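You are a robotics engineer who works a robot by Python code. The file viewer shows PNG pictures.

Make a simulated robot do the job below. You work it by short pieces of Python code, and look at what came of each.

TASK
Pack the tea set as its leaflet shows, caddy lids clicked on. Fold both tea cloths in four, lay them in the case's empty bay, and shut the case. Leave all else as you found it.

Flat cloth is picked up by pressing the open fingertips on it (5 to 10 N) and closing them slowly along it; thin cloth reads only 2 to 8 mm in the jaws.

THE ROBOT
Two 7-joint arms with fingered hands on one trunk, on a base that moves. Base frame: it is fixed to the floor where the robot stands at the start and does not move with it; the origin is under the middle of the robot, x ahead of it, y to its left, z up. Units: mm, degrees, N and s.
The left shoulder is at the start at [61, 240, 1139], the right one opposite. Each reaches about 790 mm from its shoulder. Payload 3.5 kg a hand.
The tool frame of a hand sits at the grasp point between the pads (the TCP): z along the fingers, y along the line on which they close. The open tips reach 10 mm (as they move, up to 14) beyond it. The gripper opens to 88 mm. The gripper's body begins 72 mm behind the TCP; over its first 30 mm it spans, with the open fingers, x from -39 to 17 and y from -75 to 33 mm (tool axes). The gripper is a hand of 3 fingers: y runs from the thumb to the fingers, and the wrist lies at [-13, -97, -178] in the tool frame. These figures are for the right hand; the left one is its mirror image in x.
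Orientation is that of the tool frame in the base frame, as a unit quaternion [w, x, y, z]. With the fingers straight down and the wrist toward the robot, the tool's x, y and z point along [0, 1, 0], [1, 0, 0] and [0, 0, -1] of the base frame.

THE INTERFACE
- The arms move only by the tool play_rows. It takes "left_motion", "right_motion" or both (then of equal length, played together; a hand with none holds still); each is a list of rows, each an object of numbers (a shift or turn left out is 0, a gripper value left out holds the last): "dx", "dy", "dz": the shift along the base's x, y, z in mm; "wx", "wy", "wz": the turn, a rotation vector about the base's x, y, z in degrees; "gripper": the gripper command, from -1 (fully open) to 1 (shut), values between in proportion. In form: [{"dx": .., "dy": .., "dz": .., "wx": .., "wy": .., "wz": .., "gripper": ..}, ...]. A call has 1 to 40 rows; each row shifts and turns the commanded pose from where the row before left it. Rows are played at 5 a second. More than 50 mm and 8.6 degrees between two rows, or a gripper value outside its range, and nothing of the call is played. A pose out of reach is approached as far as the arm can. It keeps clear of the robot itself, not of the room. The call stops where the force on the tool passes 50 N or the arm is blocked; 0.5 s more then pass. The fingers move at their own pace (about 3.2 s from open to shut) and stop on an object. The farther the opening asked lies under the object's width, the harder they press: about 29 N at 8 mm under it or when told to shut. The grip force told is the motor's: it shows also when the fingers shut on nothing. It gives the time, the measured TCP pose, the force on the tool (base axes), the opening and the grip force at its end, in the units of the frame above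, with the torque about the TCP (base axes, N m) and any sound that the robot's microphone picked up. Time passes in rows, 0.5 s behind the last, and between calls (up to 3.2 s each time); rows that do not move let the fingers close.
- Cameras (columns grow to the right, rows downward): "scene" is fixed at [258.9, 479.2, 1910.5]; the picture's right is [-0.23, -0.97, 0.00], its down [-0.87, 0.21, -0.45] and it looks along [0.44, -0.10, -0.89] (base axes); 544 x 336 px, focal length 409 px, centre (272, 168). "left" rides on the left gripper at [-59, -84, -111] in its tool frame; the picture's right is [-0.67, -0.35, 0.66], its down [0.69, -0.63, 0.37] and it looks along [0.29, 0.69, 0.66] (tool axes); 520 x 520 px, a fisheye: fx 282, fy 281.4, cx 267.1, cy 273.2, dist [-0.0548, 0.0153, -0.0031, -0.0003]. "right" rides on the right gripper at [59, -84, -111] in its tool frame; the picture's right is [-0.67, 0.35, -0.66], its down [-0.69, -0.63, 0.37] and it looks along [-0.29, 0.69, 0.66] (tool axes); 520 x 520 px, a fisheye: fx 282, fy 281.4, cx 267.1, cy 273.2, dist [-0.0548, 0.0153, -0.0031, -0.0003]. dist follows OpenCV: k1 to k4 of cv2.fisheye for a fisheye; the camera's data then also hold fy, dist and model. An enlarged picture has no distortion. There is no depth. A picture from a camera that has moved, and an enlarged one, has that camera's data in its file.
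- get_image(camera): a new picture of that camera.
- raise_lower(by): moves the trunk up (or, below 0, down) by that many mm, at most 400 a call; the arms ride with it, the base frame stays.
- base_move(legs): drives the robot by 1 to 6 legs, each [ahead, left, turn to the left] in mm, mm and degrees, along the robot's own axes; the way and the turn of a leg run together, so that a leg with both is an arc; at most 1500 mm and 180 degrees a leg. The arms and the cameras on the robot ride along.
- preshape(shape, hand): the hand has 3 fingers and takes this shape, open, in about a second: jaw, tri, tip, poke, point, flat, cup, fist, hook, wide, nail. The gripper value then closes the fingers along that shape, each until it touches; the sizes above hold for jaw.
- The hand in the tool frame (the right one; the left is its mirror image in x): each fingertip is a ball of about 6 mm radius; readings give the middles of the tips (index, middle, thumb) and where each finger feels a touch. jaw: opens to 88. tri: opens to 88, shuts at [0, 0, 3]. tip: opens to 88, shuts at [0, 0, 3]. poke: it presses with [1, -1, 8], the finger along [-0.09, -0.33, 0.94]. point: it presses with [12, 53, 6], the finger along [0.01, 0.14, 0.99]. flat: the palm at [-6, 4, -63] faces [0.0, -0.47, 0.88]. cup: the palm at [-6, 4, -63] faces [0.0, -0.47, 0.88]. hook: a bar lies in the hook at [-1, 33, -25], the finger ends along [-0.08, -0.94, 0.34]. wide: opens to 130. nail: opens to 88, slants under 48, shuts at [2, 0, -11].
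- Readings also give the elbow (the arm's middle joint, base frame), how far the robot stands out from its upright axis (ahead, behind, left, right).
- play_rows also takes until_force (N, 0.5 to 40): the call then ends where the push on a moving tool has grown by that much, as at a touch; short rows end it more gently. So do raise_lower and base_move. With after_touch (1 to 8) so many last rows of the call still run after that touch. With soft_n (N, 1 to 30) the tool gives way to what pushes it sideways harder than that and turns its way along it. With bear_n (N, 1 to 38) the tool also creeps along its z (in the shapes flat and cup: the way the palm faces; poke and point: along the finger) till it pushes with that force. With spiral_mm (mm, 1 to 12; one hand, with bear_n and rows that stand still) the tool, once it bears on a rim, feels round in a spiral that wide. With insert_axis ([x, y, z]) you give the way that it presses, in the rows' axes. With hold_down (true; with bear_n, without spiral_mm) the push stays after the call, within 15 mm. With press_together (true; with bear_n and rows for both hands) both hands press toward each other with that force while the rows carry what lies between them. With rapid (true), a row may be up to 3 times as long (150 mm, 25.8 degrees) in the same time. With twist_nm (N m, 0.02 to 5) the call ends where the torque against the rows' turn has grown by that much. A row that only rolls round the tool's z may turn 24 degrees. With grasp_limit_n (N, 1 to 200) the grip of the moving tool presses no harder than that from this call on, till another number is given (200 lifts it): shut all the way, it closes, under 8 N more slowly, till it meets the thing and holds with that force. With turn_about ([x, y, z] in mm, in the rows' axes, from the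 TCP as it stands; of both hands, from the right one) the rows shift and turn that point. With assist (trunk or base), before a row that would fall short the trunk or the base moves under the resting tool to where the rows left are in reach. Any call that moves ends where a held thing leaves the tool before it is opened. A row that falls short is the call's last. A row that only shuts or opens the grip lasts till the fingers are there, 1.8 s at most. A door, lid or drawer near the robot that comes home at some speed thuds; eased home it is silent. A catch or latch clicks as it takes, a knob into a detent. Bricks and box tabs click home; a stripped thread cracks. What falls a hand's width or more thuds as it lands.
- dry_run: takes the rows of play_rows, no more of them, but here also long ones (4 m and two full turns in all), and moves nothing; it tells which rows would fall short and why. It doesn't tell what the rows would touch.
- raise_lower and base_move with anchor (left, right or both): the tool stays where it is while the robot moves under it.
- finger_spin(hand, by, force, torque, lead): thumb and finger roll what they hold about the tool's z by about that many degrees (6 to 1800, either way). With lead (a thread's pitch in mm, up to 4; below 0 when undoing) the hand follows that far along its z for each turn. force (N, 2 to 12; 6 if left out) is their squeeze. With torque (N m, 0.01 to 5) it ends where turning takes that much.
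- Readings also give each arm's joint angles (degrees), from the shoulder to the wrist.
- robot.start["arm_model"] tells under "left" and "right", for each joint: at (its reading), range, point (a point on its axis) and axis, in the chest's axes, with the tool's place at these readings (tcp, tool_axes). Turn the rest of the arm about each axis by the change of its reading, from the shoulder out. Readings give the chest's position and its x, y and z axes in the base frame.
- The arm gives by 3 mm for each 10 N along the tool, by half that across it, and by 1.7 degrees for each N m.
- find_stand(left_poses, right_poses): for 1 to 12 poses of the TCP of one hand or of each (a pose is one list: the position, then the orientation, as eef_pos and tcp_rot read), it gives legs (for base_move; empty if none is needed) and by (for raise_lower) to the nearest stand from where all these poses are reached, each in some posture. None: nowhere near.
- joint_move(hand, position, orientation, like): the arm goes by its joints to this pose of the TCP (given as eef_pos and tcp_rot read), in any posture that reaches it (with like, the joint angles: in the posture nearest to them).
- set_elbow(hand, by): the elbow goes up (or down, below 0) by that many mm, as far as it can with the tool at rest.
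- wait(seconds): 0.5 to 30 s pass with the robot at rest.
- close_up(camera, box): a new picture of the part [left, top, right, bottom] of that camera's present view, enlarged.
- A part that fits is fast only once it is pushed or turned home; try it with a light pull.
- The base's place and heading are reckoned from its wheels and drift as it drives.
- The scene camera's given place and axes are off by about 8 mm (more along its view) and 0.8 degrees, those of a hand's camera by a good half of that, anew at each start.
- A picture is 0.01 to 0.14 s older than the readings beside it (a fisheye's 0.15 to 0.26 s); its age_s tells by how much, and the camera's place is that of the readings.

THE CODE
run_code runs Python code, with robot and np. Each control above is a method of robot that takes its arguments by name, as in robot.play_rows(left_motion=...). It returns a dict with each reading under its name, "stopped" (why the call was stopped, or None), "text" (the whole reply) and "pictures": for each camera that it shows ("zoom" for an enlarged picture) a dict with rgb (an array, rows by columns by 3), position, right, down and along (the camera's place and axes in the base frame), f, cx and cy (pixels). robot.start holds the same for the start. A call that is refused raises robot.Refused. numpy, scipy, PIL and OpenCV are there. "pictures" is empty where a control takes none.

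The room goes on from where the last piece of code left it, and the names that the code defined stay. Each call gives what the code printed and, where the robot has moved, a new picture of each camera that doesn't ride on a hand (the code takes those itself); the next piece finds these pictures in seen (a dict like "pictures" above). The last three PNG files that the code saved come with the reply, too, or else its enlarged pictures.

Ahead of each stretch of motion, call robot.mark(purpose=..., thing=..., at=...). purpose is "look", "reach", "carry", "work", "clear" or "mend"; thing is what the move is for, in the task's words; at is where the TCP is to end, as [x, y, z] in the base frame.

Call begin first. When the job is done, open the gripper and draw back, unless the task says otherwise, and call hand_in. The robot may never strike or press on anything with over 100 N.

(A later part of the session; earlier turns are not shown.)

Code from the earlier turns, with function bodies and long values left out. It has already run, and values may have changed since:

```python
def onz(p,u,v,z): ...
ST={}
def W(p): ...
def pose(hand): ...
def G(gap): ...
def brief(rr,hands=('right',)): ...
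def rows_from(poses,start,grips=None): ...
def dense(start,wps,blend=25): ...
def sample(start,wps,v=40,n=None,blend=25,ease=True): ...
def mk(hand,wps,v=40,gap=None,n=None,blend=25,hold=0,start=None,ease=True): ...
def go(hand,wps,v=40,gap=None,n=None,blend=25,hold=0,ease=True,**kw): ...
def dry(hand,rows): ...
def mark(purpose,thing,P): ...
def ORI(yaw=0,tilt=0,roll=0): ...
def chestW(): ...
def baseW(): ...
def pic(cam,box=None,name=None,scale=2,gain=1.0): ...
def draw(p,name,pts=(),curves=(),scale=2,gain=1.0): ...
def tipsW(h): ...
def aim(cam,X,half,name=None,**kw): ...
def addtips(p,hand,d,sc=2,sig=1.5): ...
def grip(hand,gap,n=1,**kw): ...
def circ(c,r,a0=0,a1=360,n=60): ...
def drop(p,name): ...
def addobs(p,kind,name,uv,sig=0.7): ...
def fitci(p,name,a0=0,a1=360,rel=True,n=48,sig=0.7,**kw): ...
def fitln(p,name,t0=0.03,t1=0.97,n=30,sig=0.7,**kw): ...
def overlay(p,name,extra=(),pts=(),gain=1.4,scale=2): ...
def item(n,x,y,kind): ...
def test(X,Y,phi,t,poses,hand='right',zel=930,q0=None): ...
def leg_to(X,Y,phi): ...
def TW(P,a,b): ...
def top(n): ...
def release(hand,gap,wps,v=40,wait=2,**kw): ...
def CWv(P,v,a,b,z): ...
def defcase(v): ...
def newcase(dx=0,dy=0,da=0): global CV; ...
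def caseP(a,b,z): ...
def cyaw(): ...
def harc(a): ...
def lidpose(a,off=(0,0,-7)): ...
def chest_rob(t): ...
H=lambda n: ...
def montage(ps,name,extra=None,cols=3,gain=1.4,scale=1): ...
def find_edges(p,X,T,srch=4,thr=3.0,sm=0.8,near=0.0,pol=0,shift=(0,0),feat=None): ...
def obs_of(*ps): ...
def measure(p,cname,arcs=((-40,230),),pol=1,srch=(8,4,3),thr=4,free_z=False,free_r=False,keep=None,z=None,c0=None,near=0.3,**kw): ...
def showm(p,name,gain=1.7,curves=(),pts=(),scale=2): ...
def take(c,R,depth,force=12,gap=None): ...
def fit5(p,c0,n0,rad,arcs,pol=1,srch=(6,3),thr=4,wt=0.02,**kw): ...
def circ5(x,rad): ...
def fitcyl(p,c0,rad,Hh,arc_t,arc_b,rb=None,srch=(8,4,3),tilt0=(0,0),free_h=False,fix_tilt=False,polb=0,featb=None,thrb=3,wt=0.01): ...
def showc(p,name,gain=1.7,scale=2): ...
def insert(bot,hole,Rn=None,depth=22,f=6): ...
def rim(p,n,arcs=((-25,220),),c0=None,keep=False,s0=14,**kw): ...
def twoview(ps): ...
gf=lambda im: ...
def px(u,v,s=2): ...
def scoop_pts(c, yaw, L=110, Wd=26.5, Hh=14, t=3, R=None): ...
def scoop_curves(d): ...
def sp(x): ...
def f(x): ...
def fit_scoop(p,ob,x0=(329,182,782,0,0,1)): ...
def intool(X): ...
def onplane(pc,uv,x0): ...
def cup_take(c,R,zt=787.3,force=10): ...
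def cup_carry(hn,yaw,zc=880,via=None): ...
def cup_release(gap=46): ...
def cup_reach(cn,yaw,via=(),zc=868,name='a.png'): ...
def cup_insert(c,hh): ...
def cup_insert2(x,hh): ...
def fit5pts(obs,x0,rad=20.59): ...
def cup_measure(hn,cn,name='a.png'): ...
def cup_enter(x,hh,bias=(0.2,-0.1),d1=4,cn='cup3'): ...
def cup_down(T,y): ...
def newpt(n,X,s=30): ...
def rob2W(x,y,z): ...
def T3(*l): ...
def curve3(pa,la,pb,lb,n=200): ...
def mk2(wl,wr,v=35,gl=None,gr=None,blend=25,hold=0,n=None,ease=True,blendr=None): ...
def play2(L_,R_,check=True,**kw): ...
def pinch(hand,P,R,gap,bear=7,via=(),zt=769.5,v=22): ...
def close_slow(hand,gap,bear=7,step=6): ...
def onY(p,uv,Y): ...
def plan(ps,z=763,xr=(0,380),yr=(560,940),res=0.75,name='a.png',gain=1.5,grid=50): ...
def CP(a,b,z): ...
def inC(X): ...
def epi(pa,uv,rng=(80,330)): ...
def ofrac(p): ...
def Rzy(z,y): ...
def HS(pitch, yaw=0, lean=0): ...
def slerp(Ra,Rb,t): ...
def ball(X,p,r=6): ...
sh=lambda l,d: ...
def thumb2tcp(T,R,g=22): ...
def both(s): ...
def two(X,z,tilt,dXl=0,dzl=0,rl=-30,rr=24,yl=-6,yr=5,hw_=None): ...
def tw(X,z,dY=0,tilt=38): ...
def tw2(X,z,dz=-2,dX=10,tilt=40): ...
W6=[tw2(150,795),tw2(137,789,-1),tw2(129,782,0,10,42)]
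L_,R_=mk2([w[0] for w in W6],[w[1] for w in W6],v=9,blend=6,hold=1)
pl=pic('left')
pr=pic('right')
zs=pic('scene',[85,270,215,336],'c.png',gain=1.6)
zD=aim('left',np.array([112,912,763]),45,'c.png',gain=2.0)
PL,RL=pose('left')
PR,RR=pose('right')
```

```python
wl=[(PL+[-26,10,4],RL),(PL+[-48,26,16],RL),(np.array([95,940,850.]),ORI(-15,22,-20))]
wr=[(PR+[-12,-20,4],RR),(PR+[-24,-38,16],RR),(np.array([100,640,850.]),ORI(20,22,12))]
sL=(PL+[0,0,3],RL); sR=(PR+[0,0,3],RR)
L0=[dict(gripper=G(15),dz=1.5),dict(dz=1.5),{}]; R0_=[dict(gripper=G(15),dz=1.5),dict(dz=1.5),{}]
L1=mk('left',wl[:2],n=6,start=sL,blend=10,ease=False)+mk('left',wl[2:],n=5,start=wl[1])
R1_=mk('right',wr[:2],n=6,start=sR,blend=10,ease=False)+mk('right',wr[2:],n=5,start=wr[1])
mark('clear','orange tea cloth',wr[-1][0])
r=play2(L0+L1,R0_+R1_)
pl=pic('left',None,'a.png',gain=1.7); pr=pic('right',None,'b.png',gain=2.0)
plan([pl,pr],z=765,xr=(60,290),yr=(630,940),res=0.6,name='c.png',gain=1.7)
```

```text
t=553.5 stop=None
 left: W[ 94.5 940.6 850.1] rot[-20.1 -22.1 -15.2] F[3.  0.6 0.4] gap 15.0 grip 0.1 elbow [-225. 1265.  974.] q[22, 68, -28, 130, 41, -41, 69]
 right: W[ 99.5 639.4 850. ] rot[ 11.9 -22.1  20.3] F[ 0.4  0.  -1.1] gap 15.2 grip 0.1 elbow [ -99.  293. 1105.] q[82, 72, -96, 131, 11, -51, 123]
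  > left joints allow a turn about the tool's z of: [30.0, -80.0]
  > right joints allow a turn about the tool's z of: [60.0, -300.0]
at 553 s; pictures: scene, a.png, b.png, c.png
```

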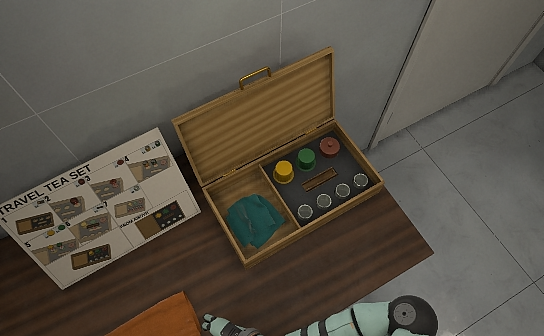

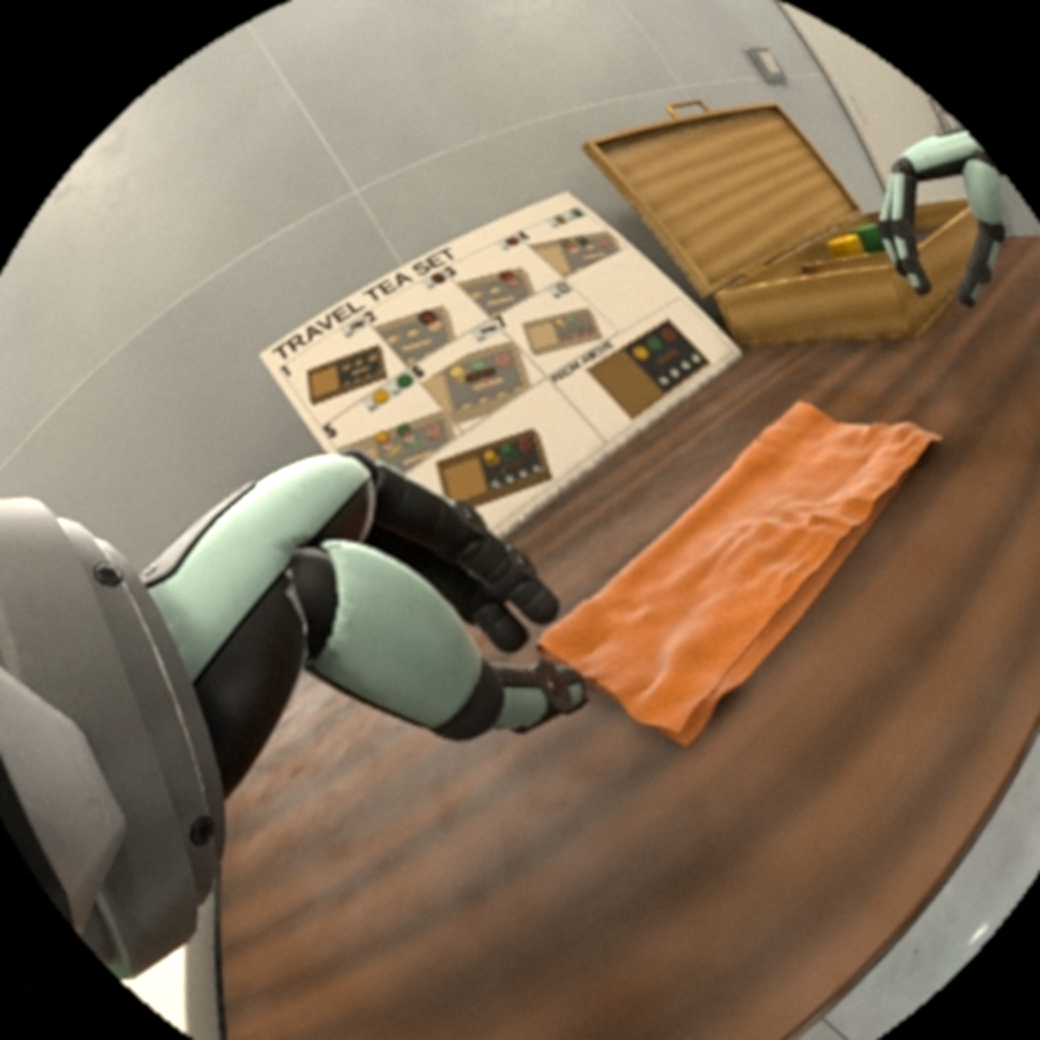

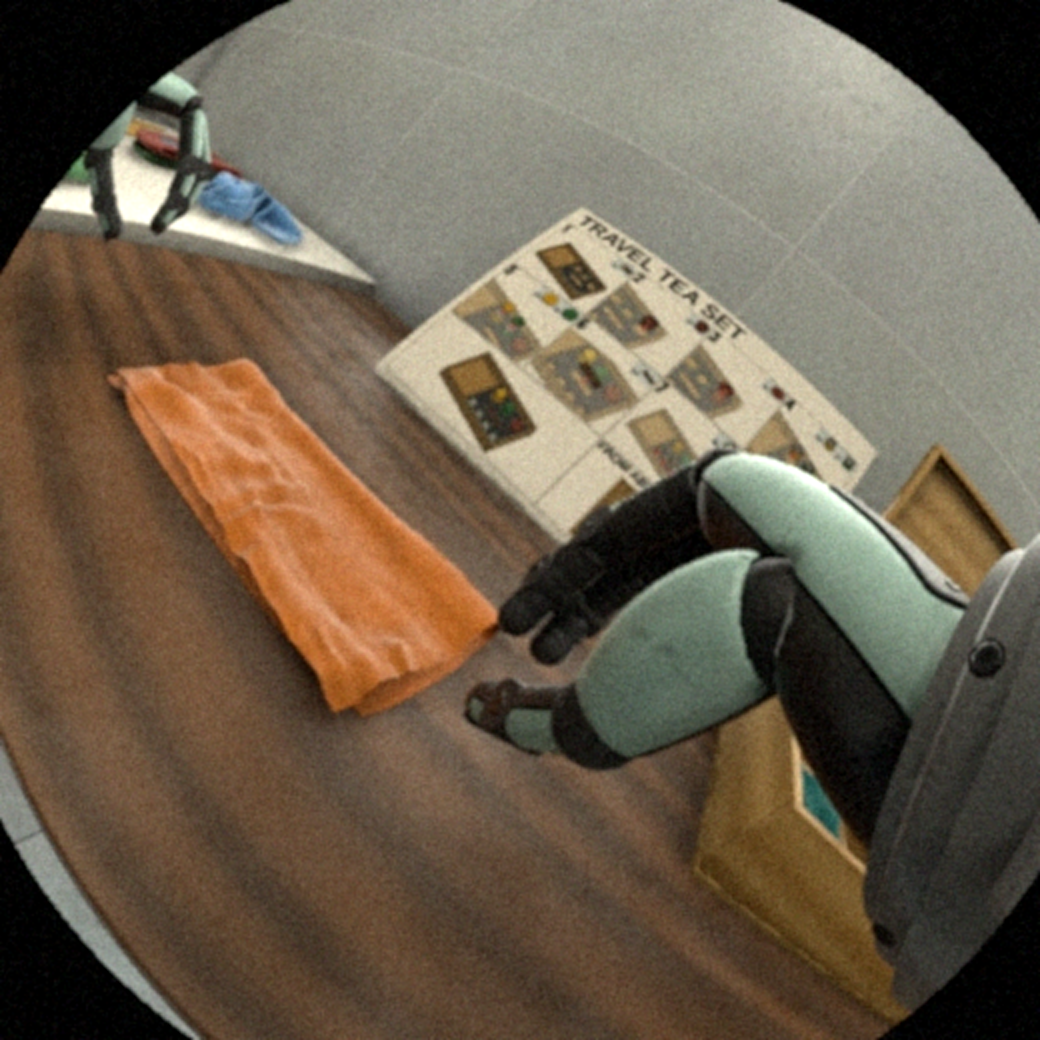

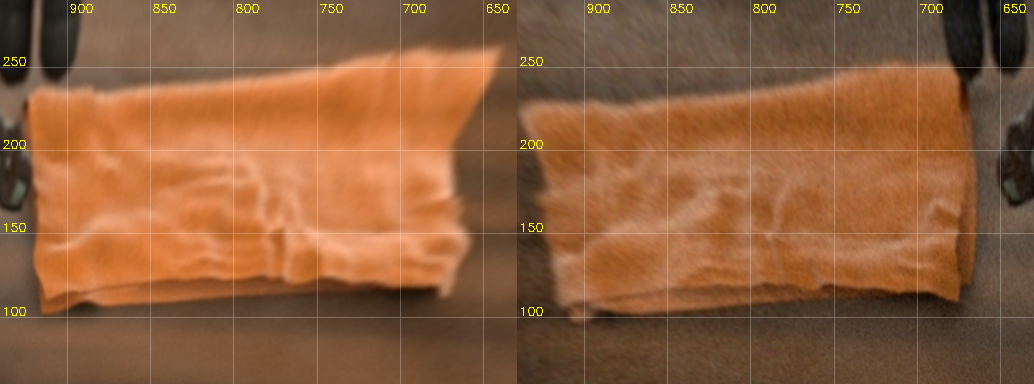

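```python
print('L near',T3((pl,(688,745)),(pr,(108,380))),'L fold',T3((pl,(540,645)),(pr,(245,360))))
print('R near top',T3((pl,(942,438)),(pr,(333,712))),'R low',onz(W(pr),*px(360,715),761),'R fold',T3((pl,(803,402)),(pr,(499,612))))
Pm=np.array([176,800.5,0]); yawS=91
Rm=ORI(yawS,2)
rows=mk('right',[(np.array([160,760,835.]),slerp(pose('right')[1],Rm,0.8)),(Pm+[0,0,812],Rm),(Pm+[0,0,792],Rm)],v=38,gap=50,blend=25)
print(len(rows)); dry('right',rows)
```

```text
L near (array([103.3, 913.2, 759.7]), [2.1, 2.1]) L fold (array([214. , 925.2, 772.1]), [1.8, 1.8])
R near top (array([109.6, 675.5, 765.9]), [0.9, 0.9]) R low [122.6586418  670.14391848 761.        ] R fold (array([224.3, 674.2, 782.2]), [0.2, 0.2])
13
every row is in reach
right fingertips at the last pose, as now bent (base frame): [[429.0, 763.0, 790.0], [442.0, 767.0, 790.0], [441.0, 737.0, 790.0]]
at 553 s; pictures: scene
```

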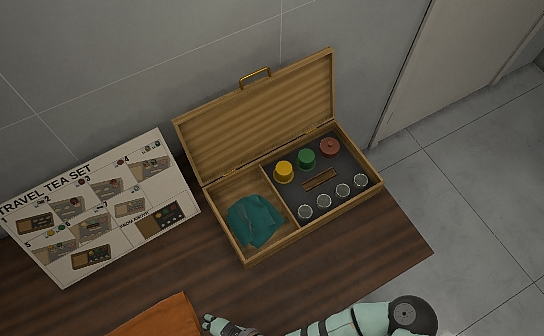

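```python
Pm=np.array([175,802.,0]); yawS=90
Rm=ORI(yawS,2)
rows=mk('right',[(np.array([160,760,835.]),slerp(pose('right')[1],Rm,0.8)),(Pm+[0,0,812],Rm),(Pm+[0,0,788],Rm)],v=38,gap=50,blend=25)
mark('reach','orange tea cloth',Pm+[0,0,772])
r=brief(robot.play_rows(right_motion=rows))
r=go('right',[(Pm+[0,0,764],Rm)],v=5,until_force=5,ease=False)
print([t.round(1) for t in tipsW('right')])
pl0=pic('left',None,'a.png',gain=1.7); pr0=pic('right',None,'b.png',gain=2.0)
plan([pl0,pr0],z=765,xr=(60,290),yr=(630,940),res=0.6,name='c.png',gain=1.7)
```

```text
t=556.7 stop=None
 right: W[175.8 803.2 788. ] rot[ 0.3 -1.9 89.8] F[-0.7  0.5 -1.2] gap 48.8 grip 0.0 elbow [   5.  554. 1137.] q[110, 20, -129, 63, -2, 38, 80]
  > right joints allow a turn about the tool's z of: [70.0, -30.0]
t=558.3 stop=stopped in row 5 (right hand): the force on the tool changed by as much as was asked; the commanded pose now lies on the row's line, as far along as the tool got
 right: W[175.4 801.6 771.1] rot[ 0.2 -1.7 89.8] F[-1.3 -0.5 -0.6] gap 48.8 grip 0.1 elbow [   7.  555. 1124.] q[108, 19, -128, 61, -2, 38, 80]
  > right joints allow a turn about the tool's z of: [80.0, -30.0]
  > stopped in row 5 (right hand): the force on the tool changed by as much as was asked; the commanded pose now lies on the row's line, as far along as the tool got
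[array([170. , 832.1, 768.2]), array([185.2, 832.5, 768.7]), array([175.1, 770.2, 767.7])]
at 558 s; pictures: scene, a.png, b.png, c.png
```

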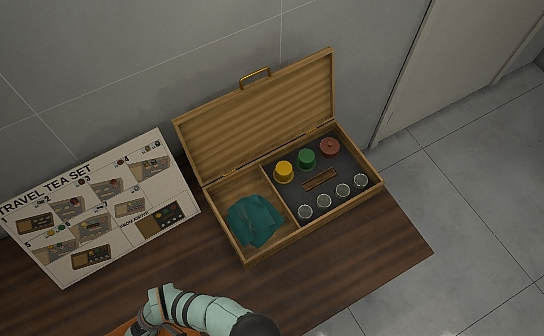

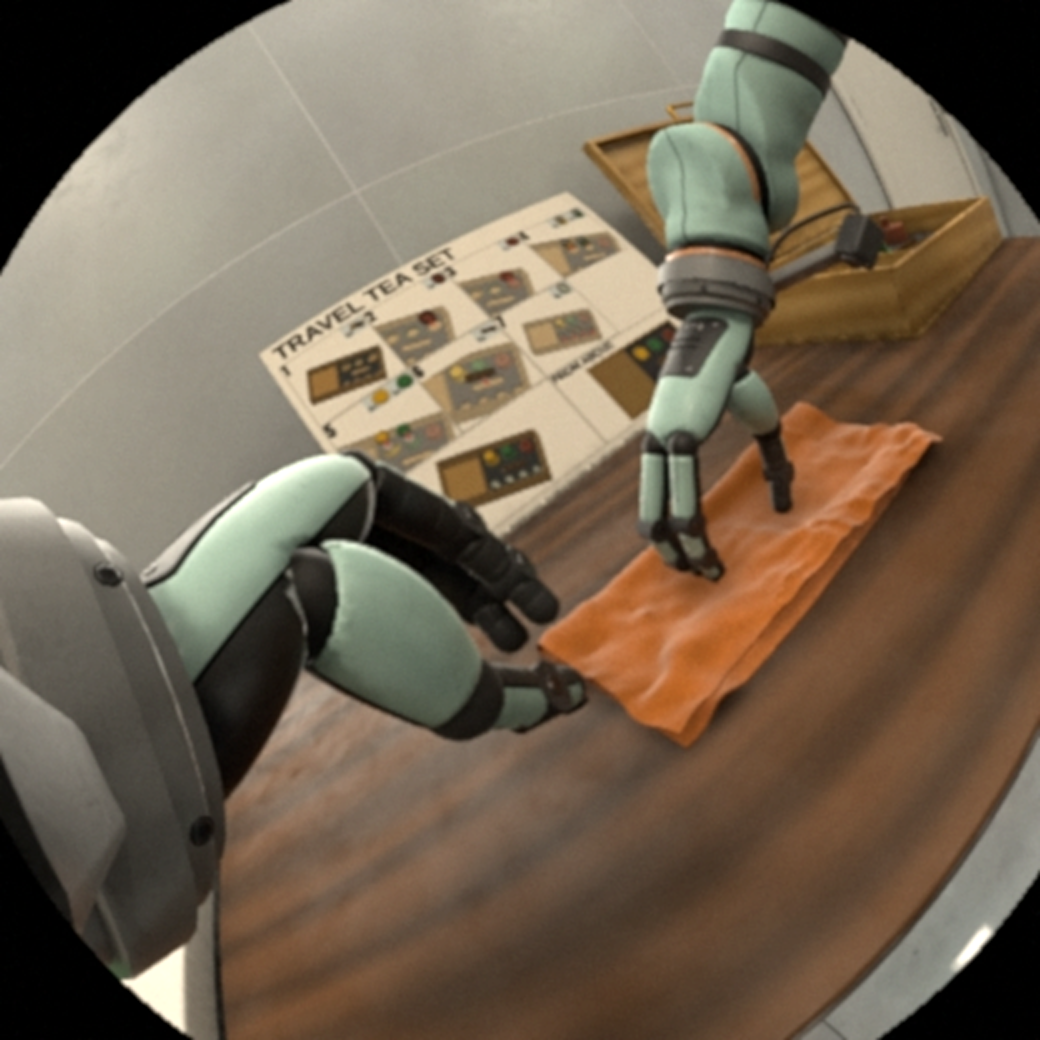

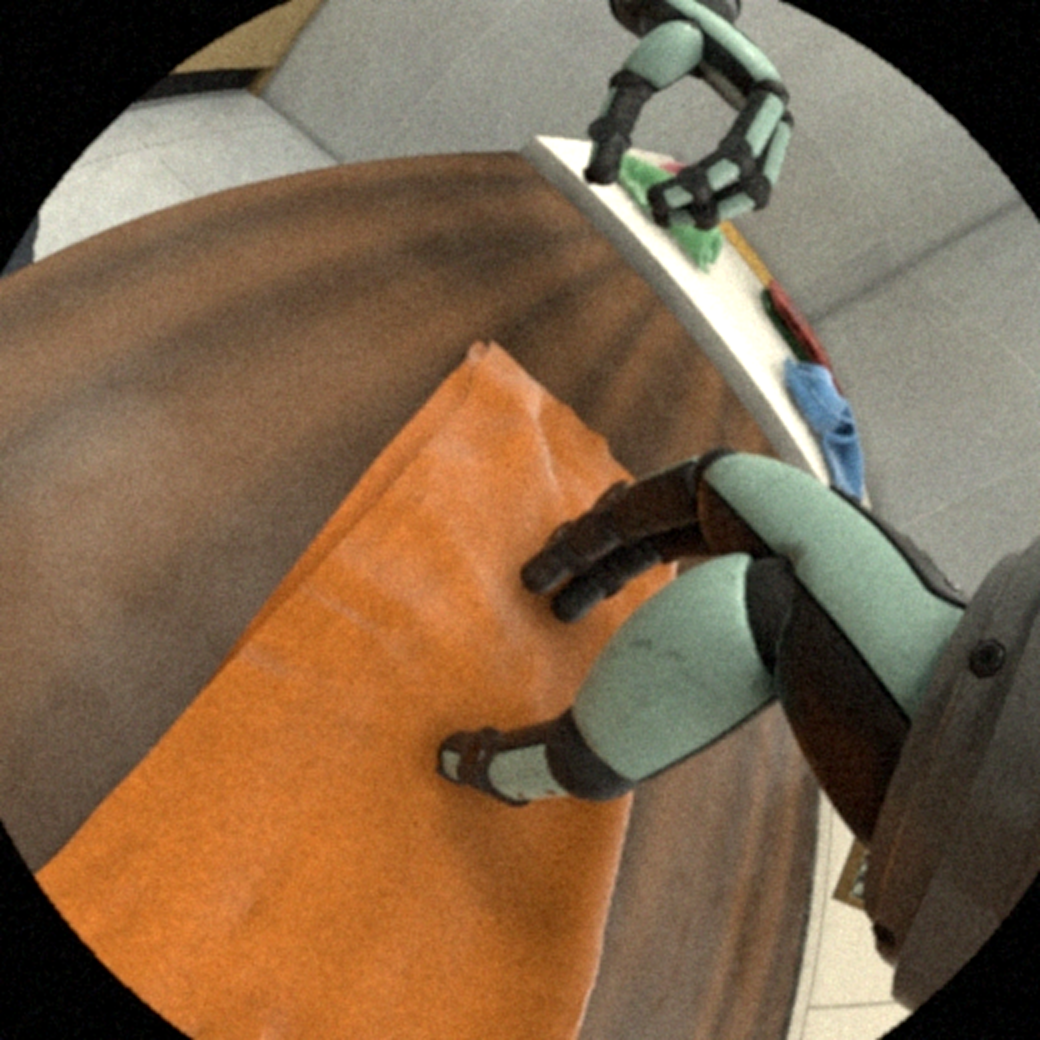

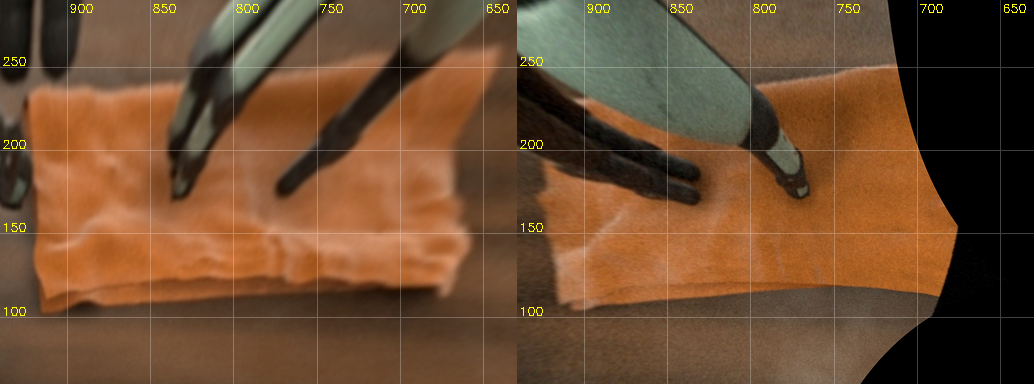

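```python
mark('work','orange tea cloth',Pm+[0,0,769])
gs=list(np.arange(44,0,-6))
rows=[{},{}]+[dict(gripper=G(g)) for g in gs]+[dict(gripper=1),{}]
r=brief(robot.play_rows(right_motion=rows,bear_n=7,grasp_limit_n=20))
pl=pic('left'); pr=pic('right',None,'b.png',gain=2.0)
zl=aim('left',Pm+[0,0,772],50,'a.png',gain=1.8)
plan([pl,pr],z=765,xr=(60,290),yr=(630,940),res=0.6,name='c.png',gain=1.7)
print([t.round(1) for t in tipsW('right')])
```

```text
t=563.2 stop=None
 right: W[175.6 802.4 768.5] rot[-0.1 -2.5 90.2] F[1.  0.1 7.1] gap 9.2 grip 20.0 elbow [   6.  554. 1119.] q[107, 19, -128, 60, -2, 38, 78]
  > left_mean force: [0.99, 0.44, -0.03]
  > right_mean force: [-1.17, 0.26, 6.31]
  > right joints allow a turn about the tool's z of: [80.0, -30.0]
[array([169.4, 811.8, 767.9]), array([186.1, 811.5, 766.8]), array([174.1, 799.3, 768.8])]
at 563 s; pictures: scene, b.png, a.png, c.png
```

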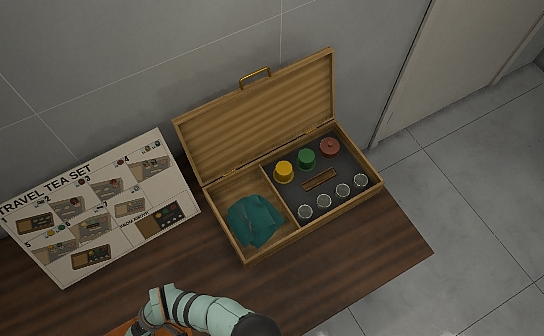

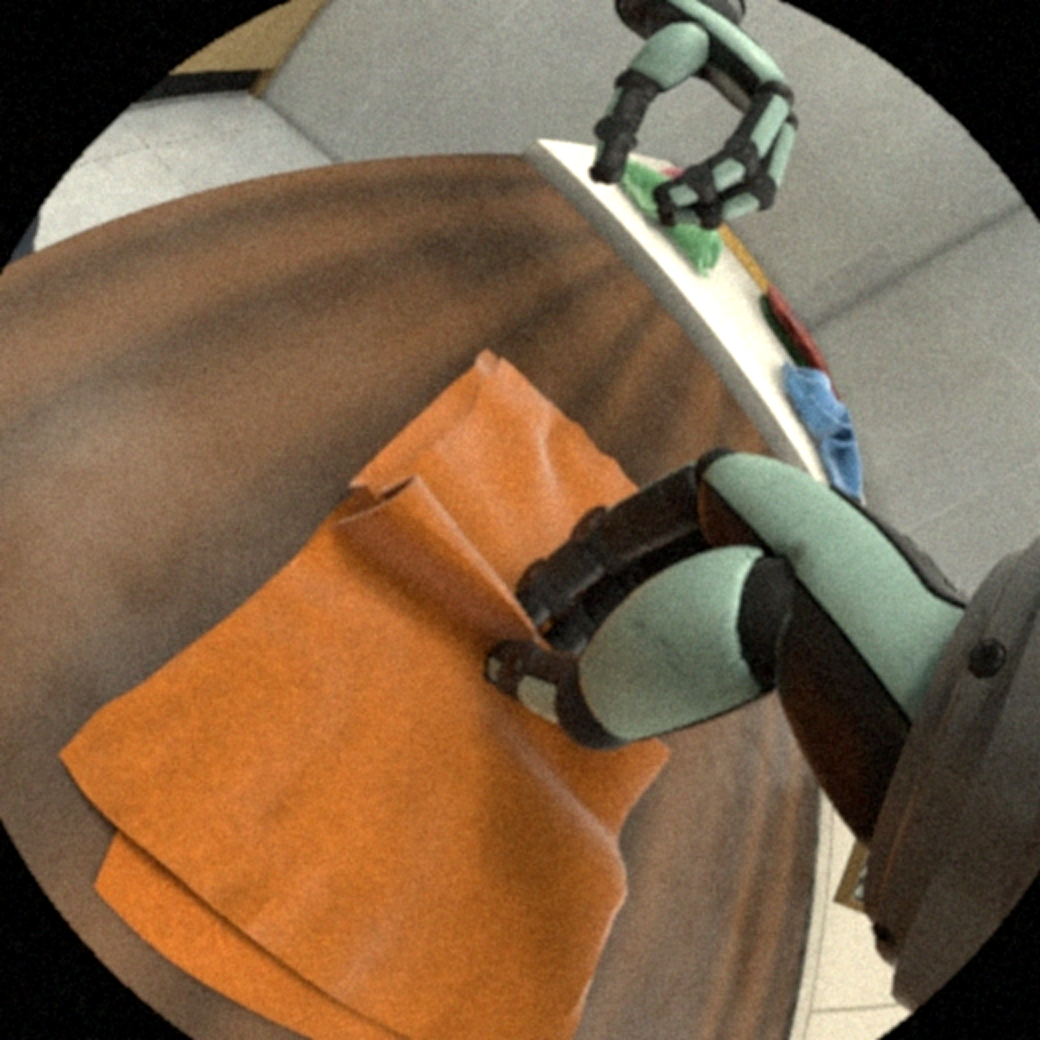

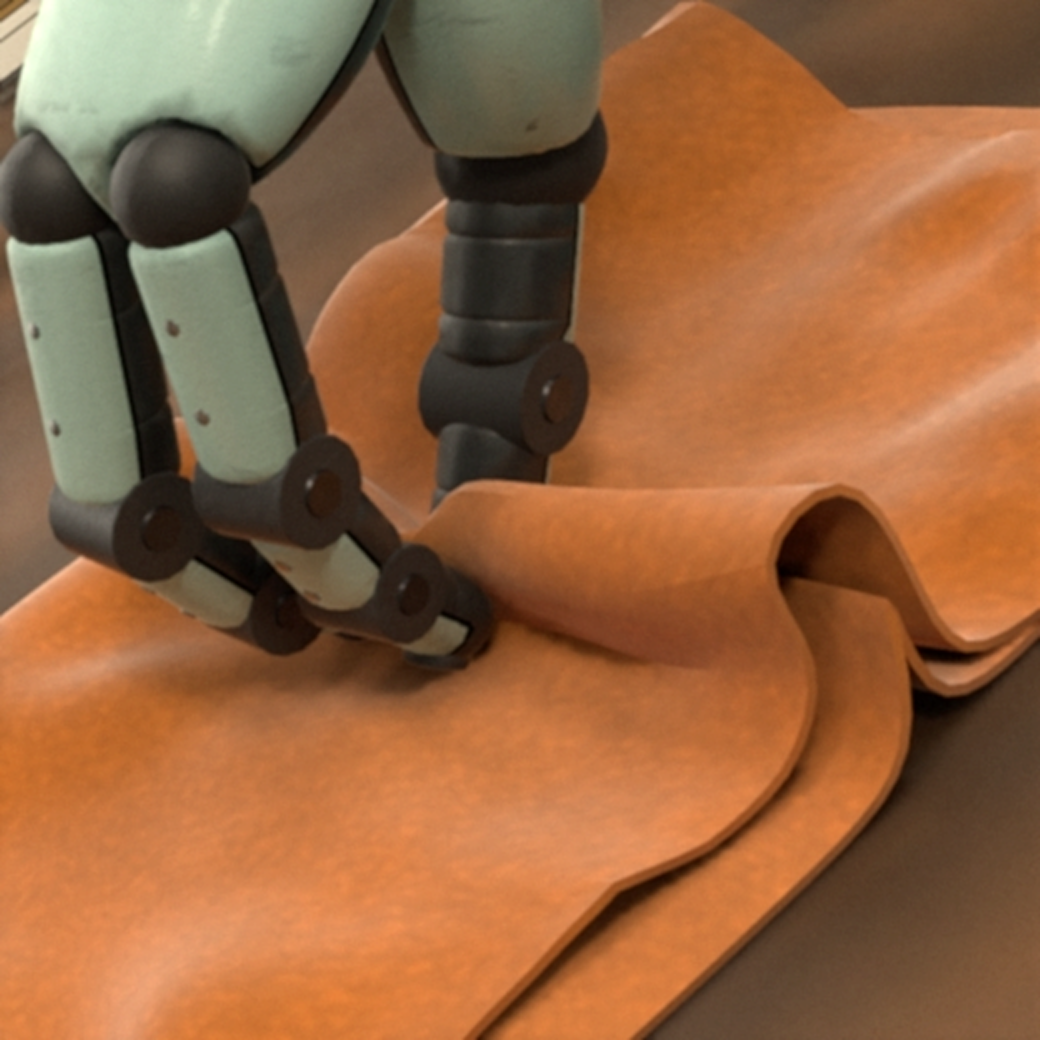

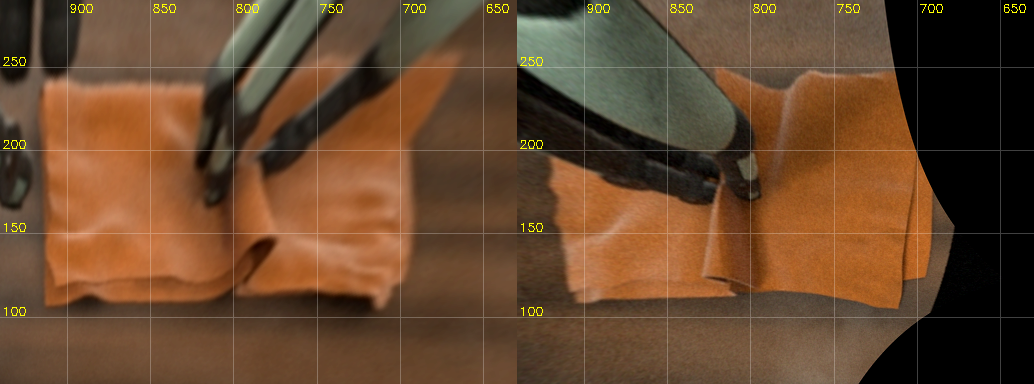

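```python
poses=[('front',np.array([190,405,895.]),ORI(1,4)),('bay',np.array([380,410,800.]),ORI(1,-15))]+[(f'lid{a}',*lidpose(a)) for a in (108.5,90,60,30,1.6)]
Po,Ro=lidpose(108.5); Ps,Rs=lidpose(1.6)
poses+=[('pre',Po-Ro[:,2]*40,Ro),('post',Ps-Rs[:,2]*35,Rs)]
for X,Y,phi,t in ((-266,620,0,-45),(-266,560,0,-45),(-275,480,0,-45)):
    test(X,Y,phi,t,poses,'right',zel=980)
P0,R0=pose('right')
wps=[(P0+[0,0,60],Rm),(np.array([150,775,895.]),ORI(75,4)),(np.array([70,680,960.]),ORI(15,14))]
rows=mk('right',wps,v=22,blend=40); print(len(rows)); dry('right',rows)
```

```text
stand -266 620 0 -45 [-186.  389. 1106.]
   front [46, 69, -33, 138, 75, -105, 101] 0.0 [ -33.  132. 1012.]
   bay [71, 44, -53, 68, 83, -85, 60] 0.0 [  82.  256. 1008.]
   lid108.5 [85, 46, -27, 44, 60, -47, 18] 0.0 [ 100.  259. 1089.]
   lid90 [70, 64, -28, 82, 58, -56, 46] 0.0 [  34.  170. 1070.]
   lid60 [33, 73, -1, 119, 50, -61, 64] 0.0 [ -80.  108. 1019.]
   lid30 [-3, 72, 12, 137, 29, -53, 75] 0.0 [-197.   94.  998.]
   lid1.6 [-2, 87, -26, 132, -21, -54, 126] 0.0 [-181.   82. 1053.]
   pre [84, 50, -24, 54, 61, -55, 25] 0.0 [  91.  241. 1090.]
   post [-14, 92, -15, 138, -20, -56, 130] 0.0 [-194.   80. 1090.]
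stand -266 560 0 -45 [-186.  329. 1106.]
   front [62, 61, -49, 137, 77, -114, 116] 0.0 [  24.  112. 1021.]
   bay [75, 38, -57, 67, 81, -86, 67] 0.0 [  98.  231. 1010.]
   lid108.5 [85, 42, -27, 50, 51, -51, 31] 0.0 [ 107.  218. 1079.]
   lid90 [73, 59, -31, 86, 52, -63, 56] 0.0 [  54.  131. 1066.]
   lid60 [43, 68, -11, 124, 46, -74, 73] 0.0 [ -41.   69. 1010.]
   lid30 [11, 66, -2, 142, 29, -69, 79] 2.1 [-150.   50.  963.]
   lid1.6 [4, 72, -28, 137, -11, -61, 107] 0.0 [-178.   40.  979.]
   pre [85, 46, -27, 59, 54, -59, 37] 0.0 [ 100.  198. 1087.]
   post [-10, 52, -6, 142, 3, -53, 73] 2.8 [-252.   87.  907.]
stand -275 480 0 -45 [-195.  249. 1106.]
   front [80, 50, -67, 130, 80, -117, 130] 0.0 [  79.  103. 1053.]
   bay [82, 26, -61, 55, 80, -85, 70] 0.0 [ 107.  220. 1018.]
   lid108.5 [90, 35, -34, 48, 44, -52, 43] 0.0 [ 112.  180. 1090.]
   lid90 [78, 48, -32, 85, 45, -71, 63] 0.0 [  79.  103. 1056.]
   lid60 [54, 52, -19, 124, 42, -91, 78] 0.0 [ 13.  49. 980.]
   lid30 [23, 16, -3, 142, 26, -91, 45] 6.6 [-107.  170.  809.]
   lid1.6 [37, 69, -64, 138, -2, -89, 122] 0.0 [-78. -14. 979.]
   pre [90, 39, -33, 57, 47, -61, 47] 0.0 [ 108.  162. 1094.]
   post [-6, -17, 2, 142, 23, -58, -6] 6.5 [-263.  327.  804.]
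23
every row is in reach
right fingertips at the last pose, as now bent (base frame): [[365.0, 618.0, 957.0], [372.0, 604.0, 957.0], [356.0, 609.0, 956.0]]
at 563 s; pictures: scene
```

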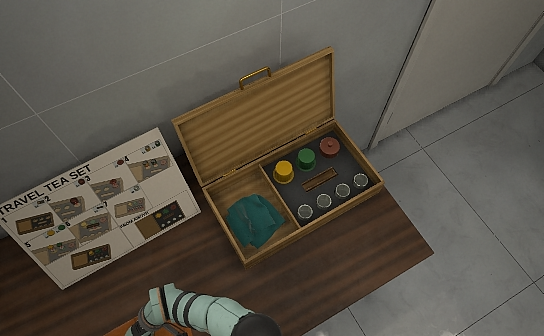

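```python
mark('work','orange tea cloth',P0+[0,0,65])
r=go('right',[(P0+[0,0,65],Rm)],v=9)
pl=pic('left'); pr=pic('right',None,'b.png',gain=2.0)
zl=aim('left',Pm+[-10,0,800],85,'a.png',gain=1.8)
print(ST['right_fingertips'])
```

```text
t=565.4 stop=None
 right: W[175.3 802.1 830. ] rot[ 0.2 -1.7 89.7] F[-0.5  0.6 -1.3] gap 6.8 grip 19.8 elbow [   2.  549. 1172.] q[116, 23, -129, 67, -2, 39, 83]
  > right joints allow a turn about the tool's z of: [60.0, -40.0]
[[7.8, 8.6, 3.1], [-8.6, 7.9, 2.0], [2.4, -2.3, -0.1]]
at 565 s; pictures: scene, b.png, a.png
```

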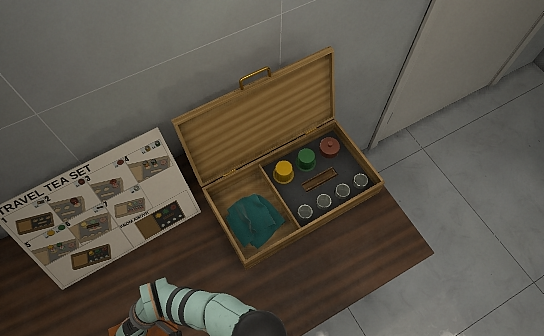

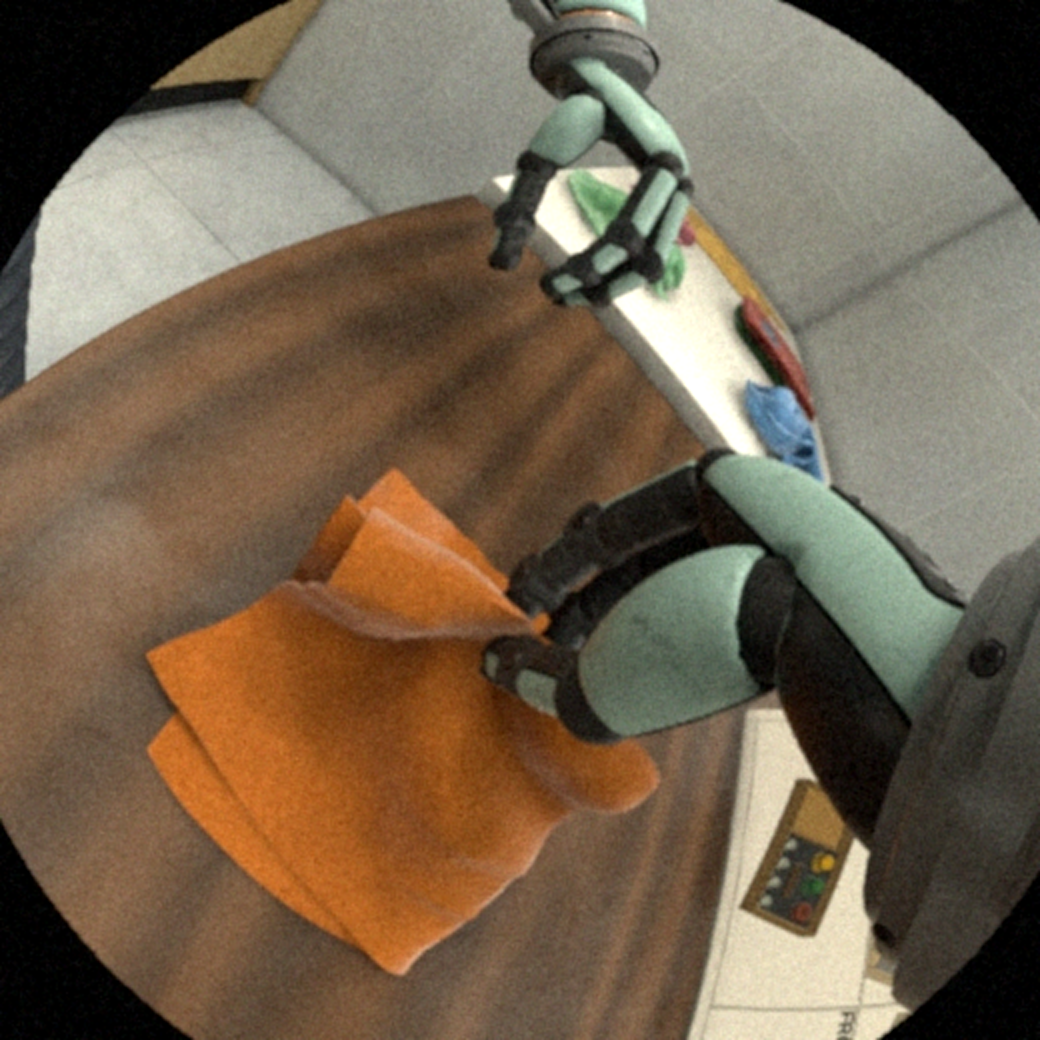

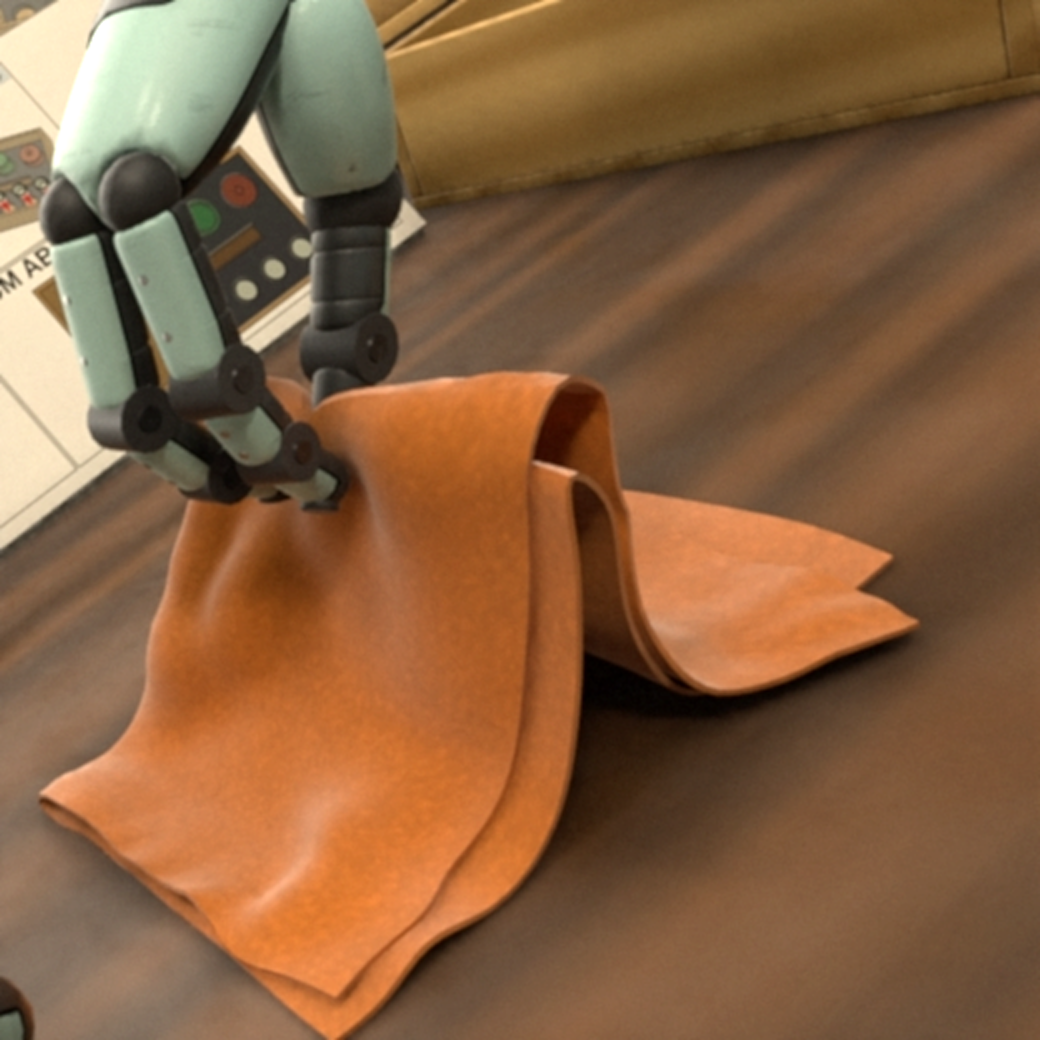

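```python
P0,R0=pose('right')
wps=[(np.array([172,800,900.]),Rm),(np.array([125,745,945.]),ORI(50,8)),(np.array([75,680,960.]),ORI(12,14))]
rows=mk('right',wps,v=24,blend=25); print(len(rows)); dry('right',rows)
mark('carry','orange tea cloth',wps[-1][0])
r=brief(robot.play_rows(right_motion=rows))
pl=pic('left',None,'a.png',gain=1.7); pr=pic('right',None,'b.png',gain=2.0)
```

```text
23
every row is in reach
right fingertips at the last pose, as now bent (base frame): [[370.0, 621.0, 960.0], [376.0, 606.0, 960.0], [362.0, 612.0, 960.0]]
t=570.5 stop=None
 right: W[ 74.5 679.1 960. ] rot[ -0.1 -14.   12.2] F[-0.2  0.4 -0.9] gap 6.2 grip 20.2 elbow [ -81.  432. 1311.] q[140, 53, -126, 138, 57, -67, 143]
  > right joints allow a turn about the tool's z of: [30.0, -360.0]
at 571 s; pictures: scene, a.png, b.png
```

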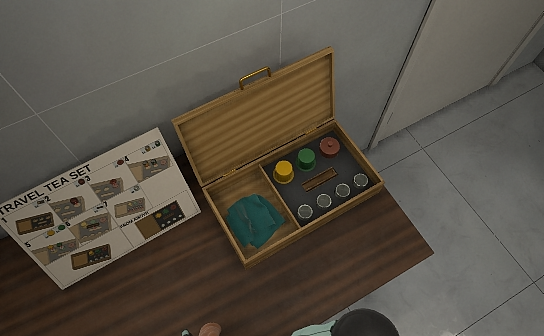

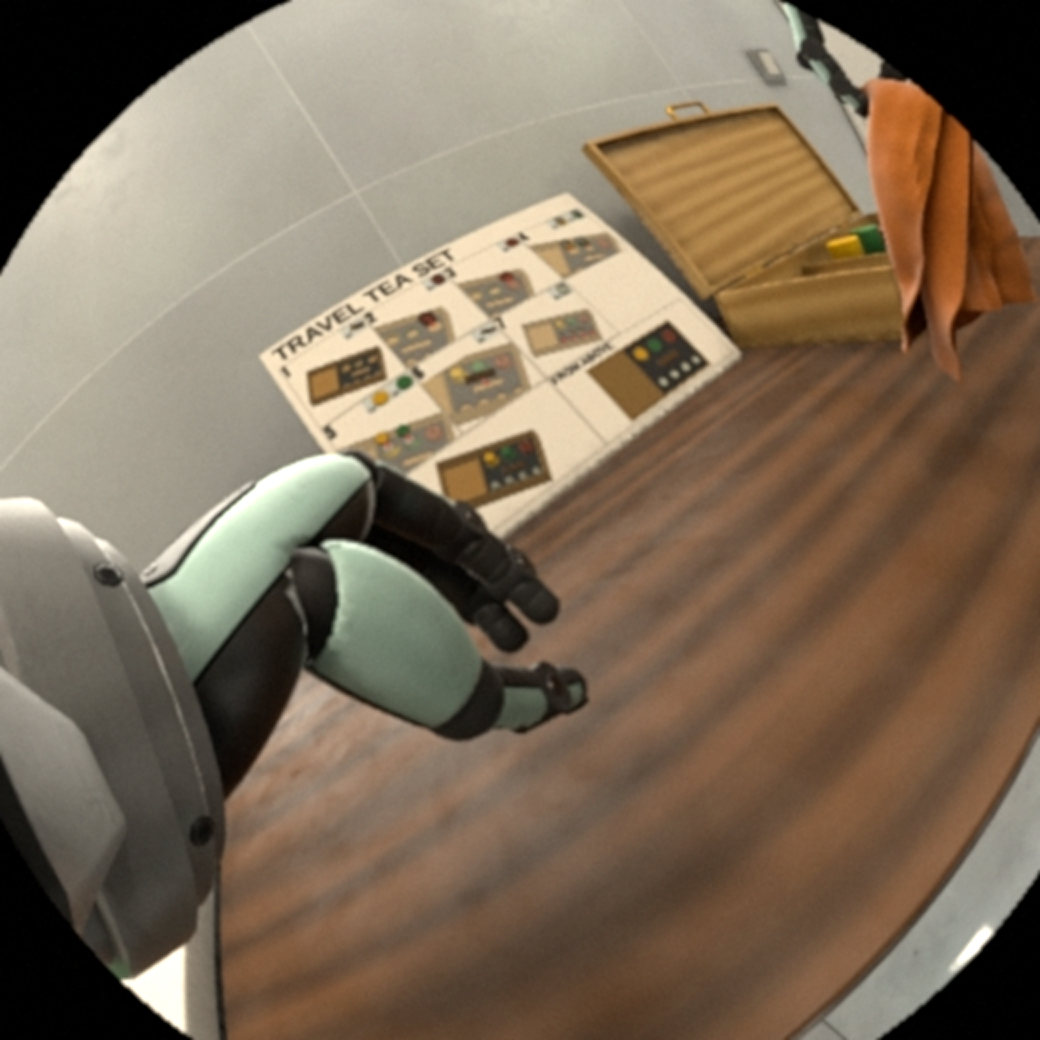

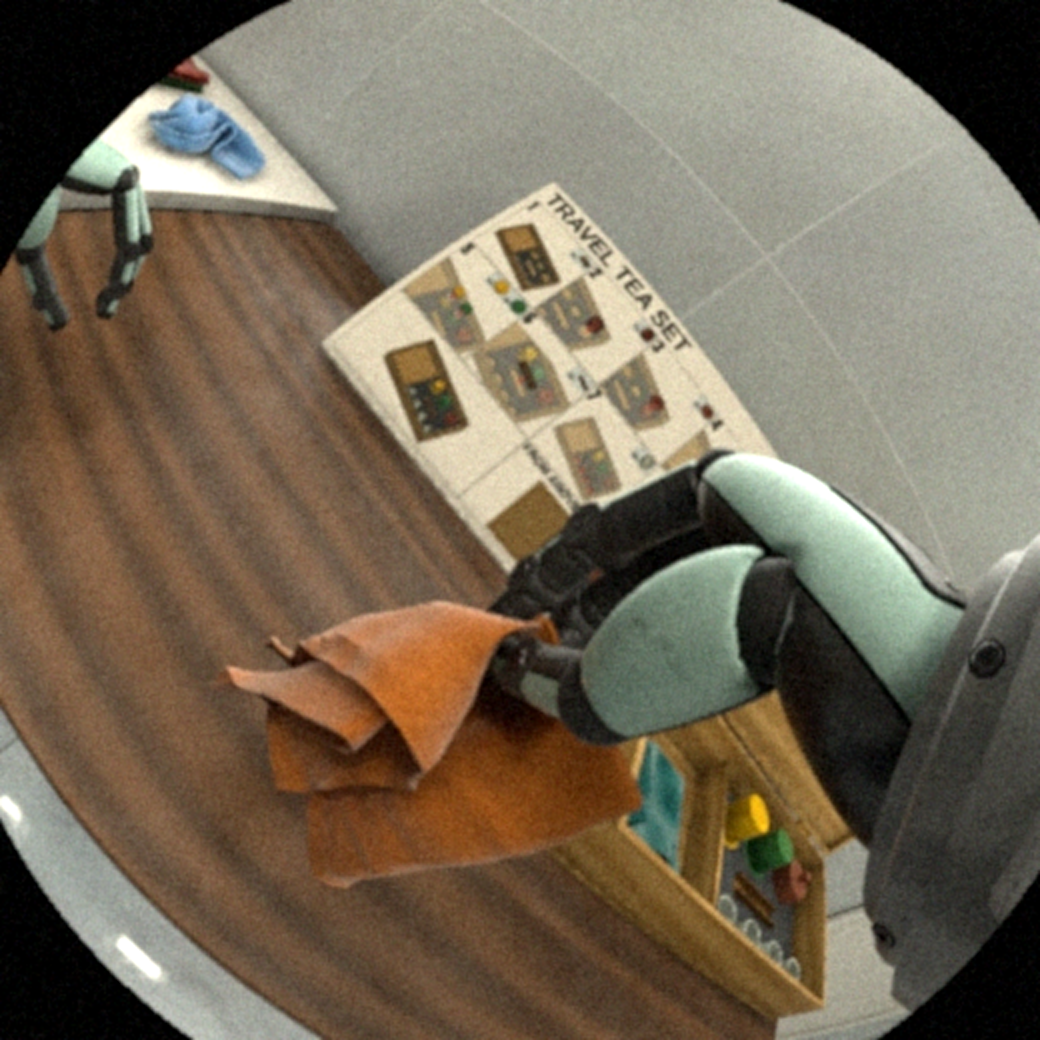

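```python
zl=pic('left',[385,25,520,200],'a.png',gain=1.8); zr=pic('right',[100,260,330,470],'b.png',gain=2.1)
print(W(zl)['position'],W(zr)['position'])
```

```text
[-39.05502044 956.85461905 938.38645977] [ -42.08042248  713.85551141 1049.95651437]
at 572 s; pictures: a.png, b.png
```

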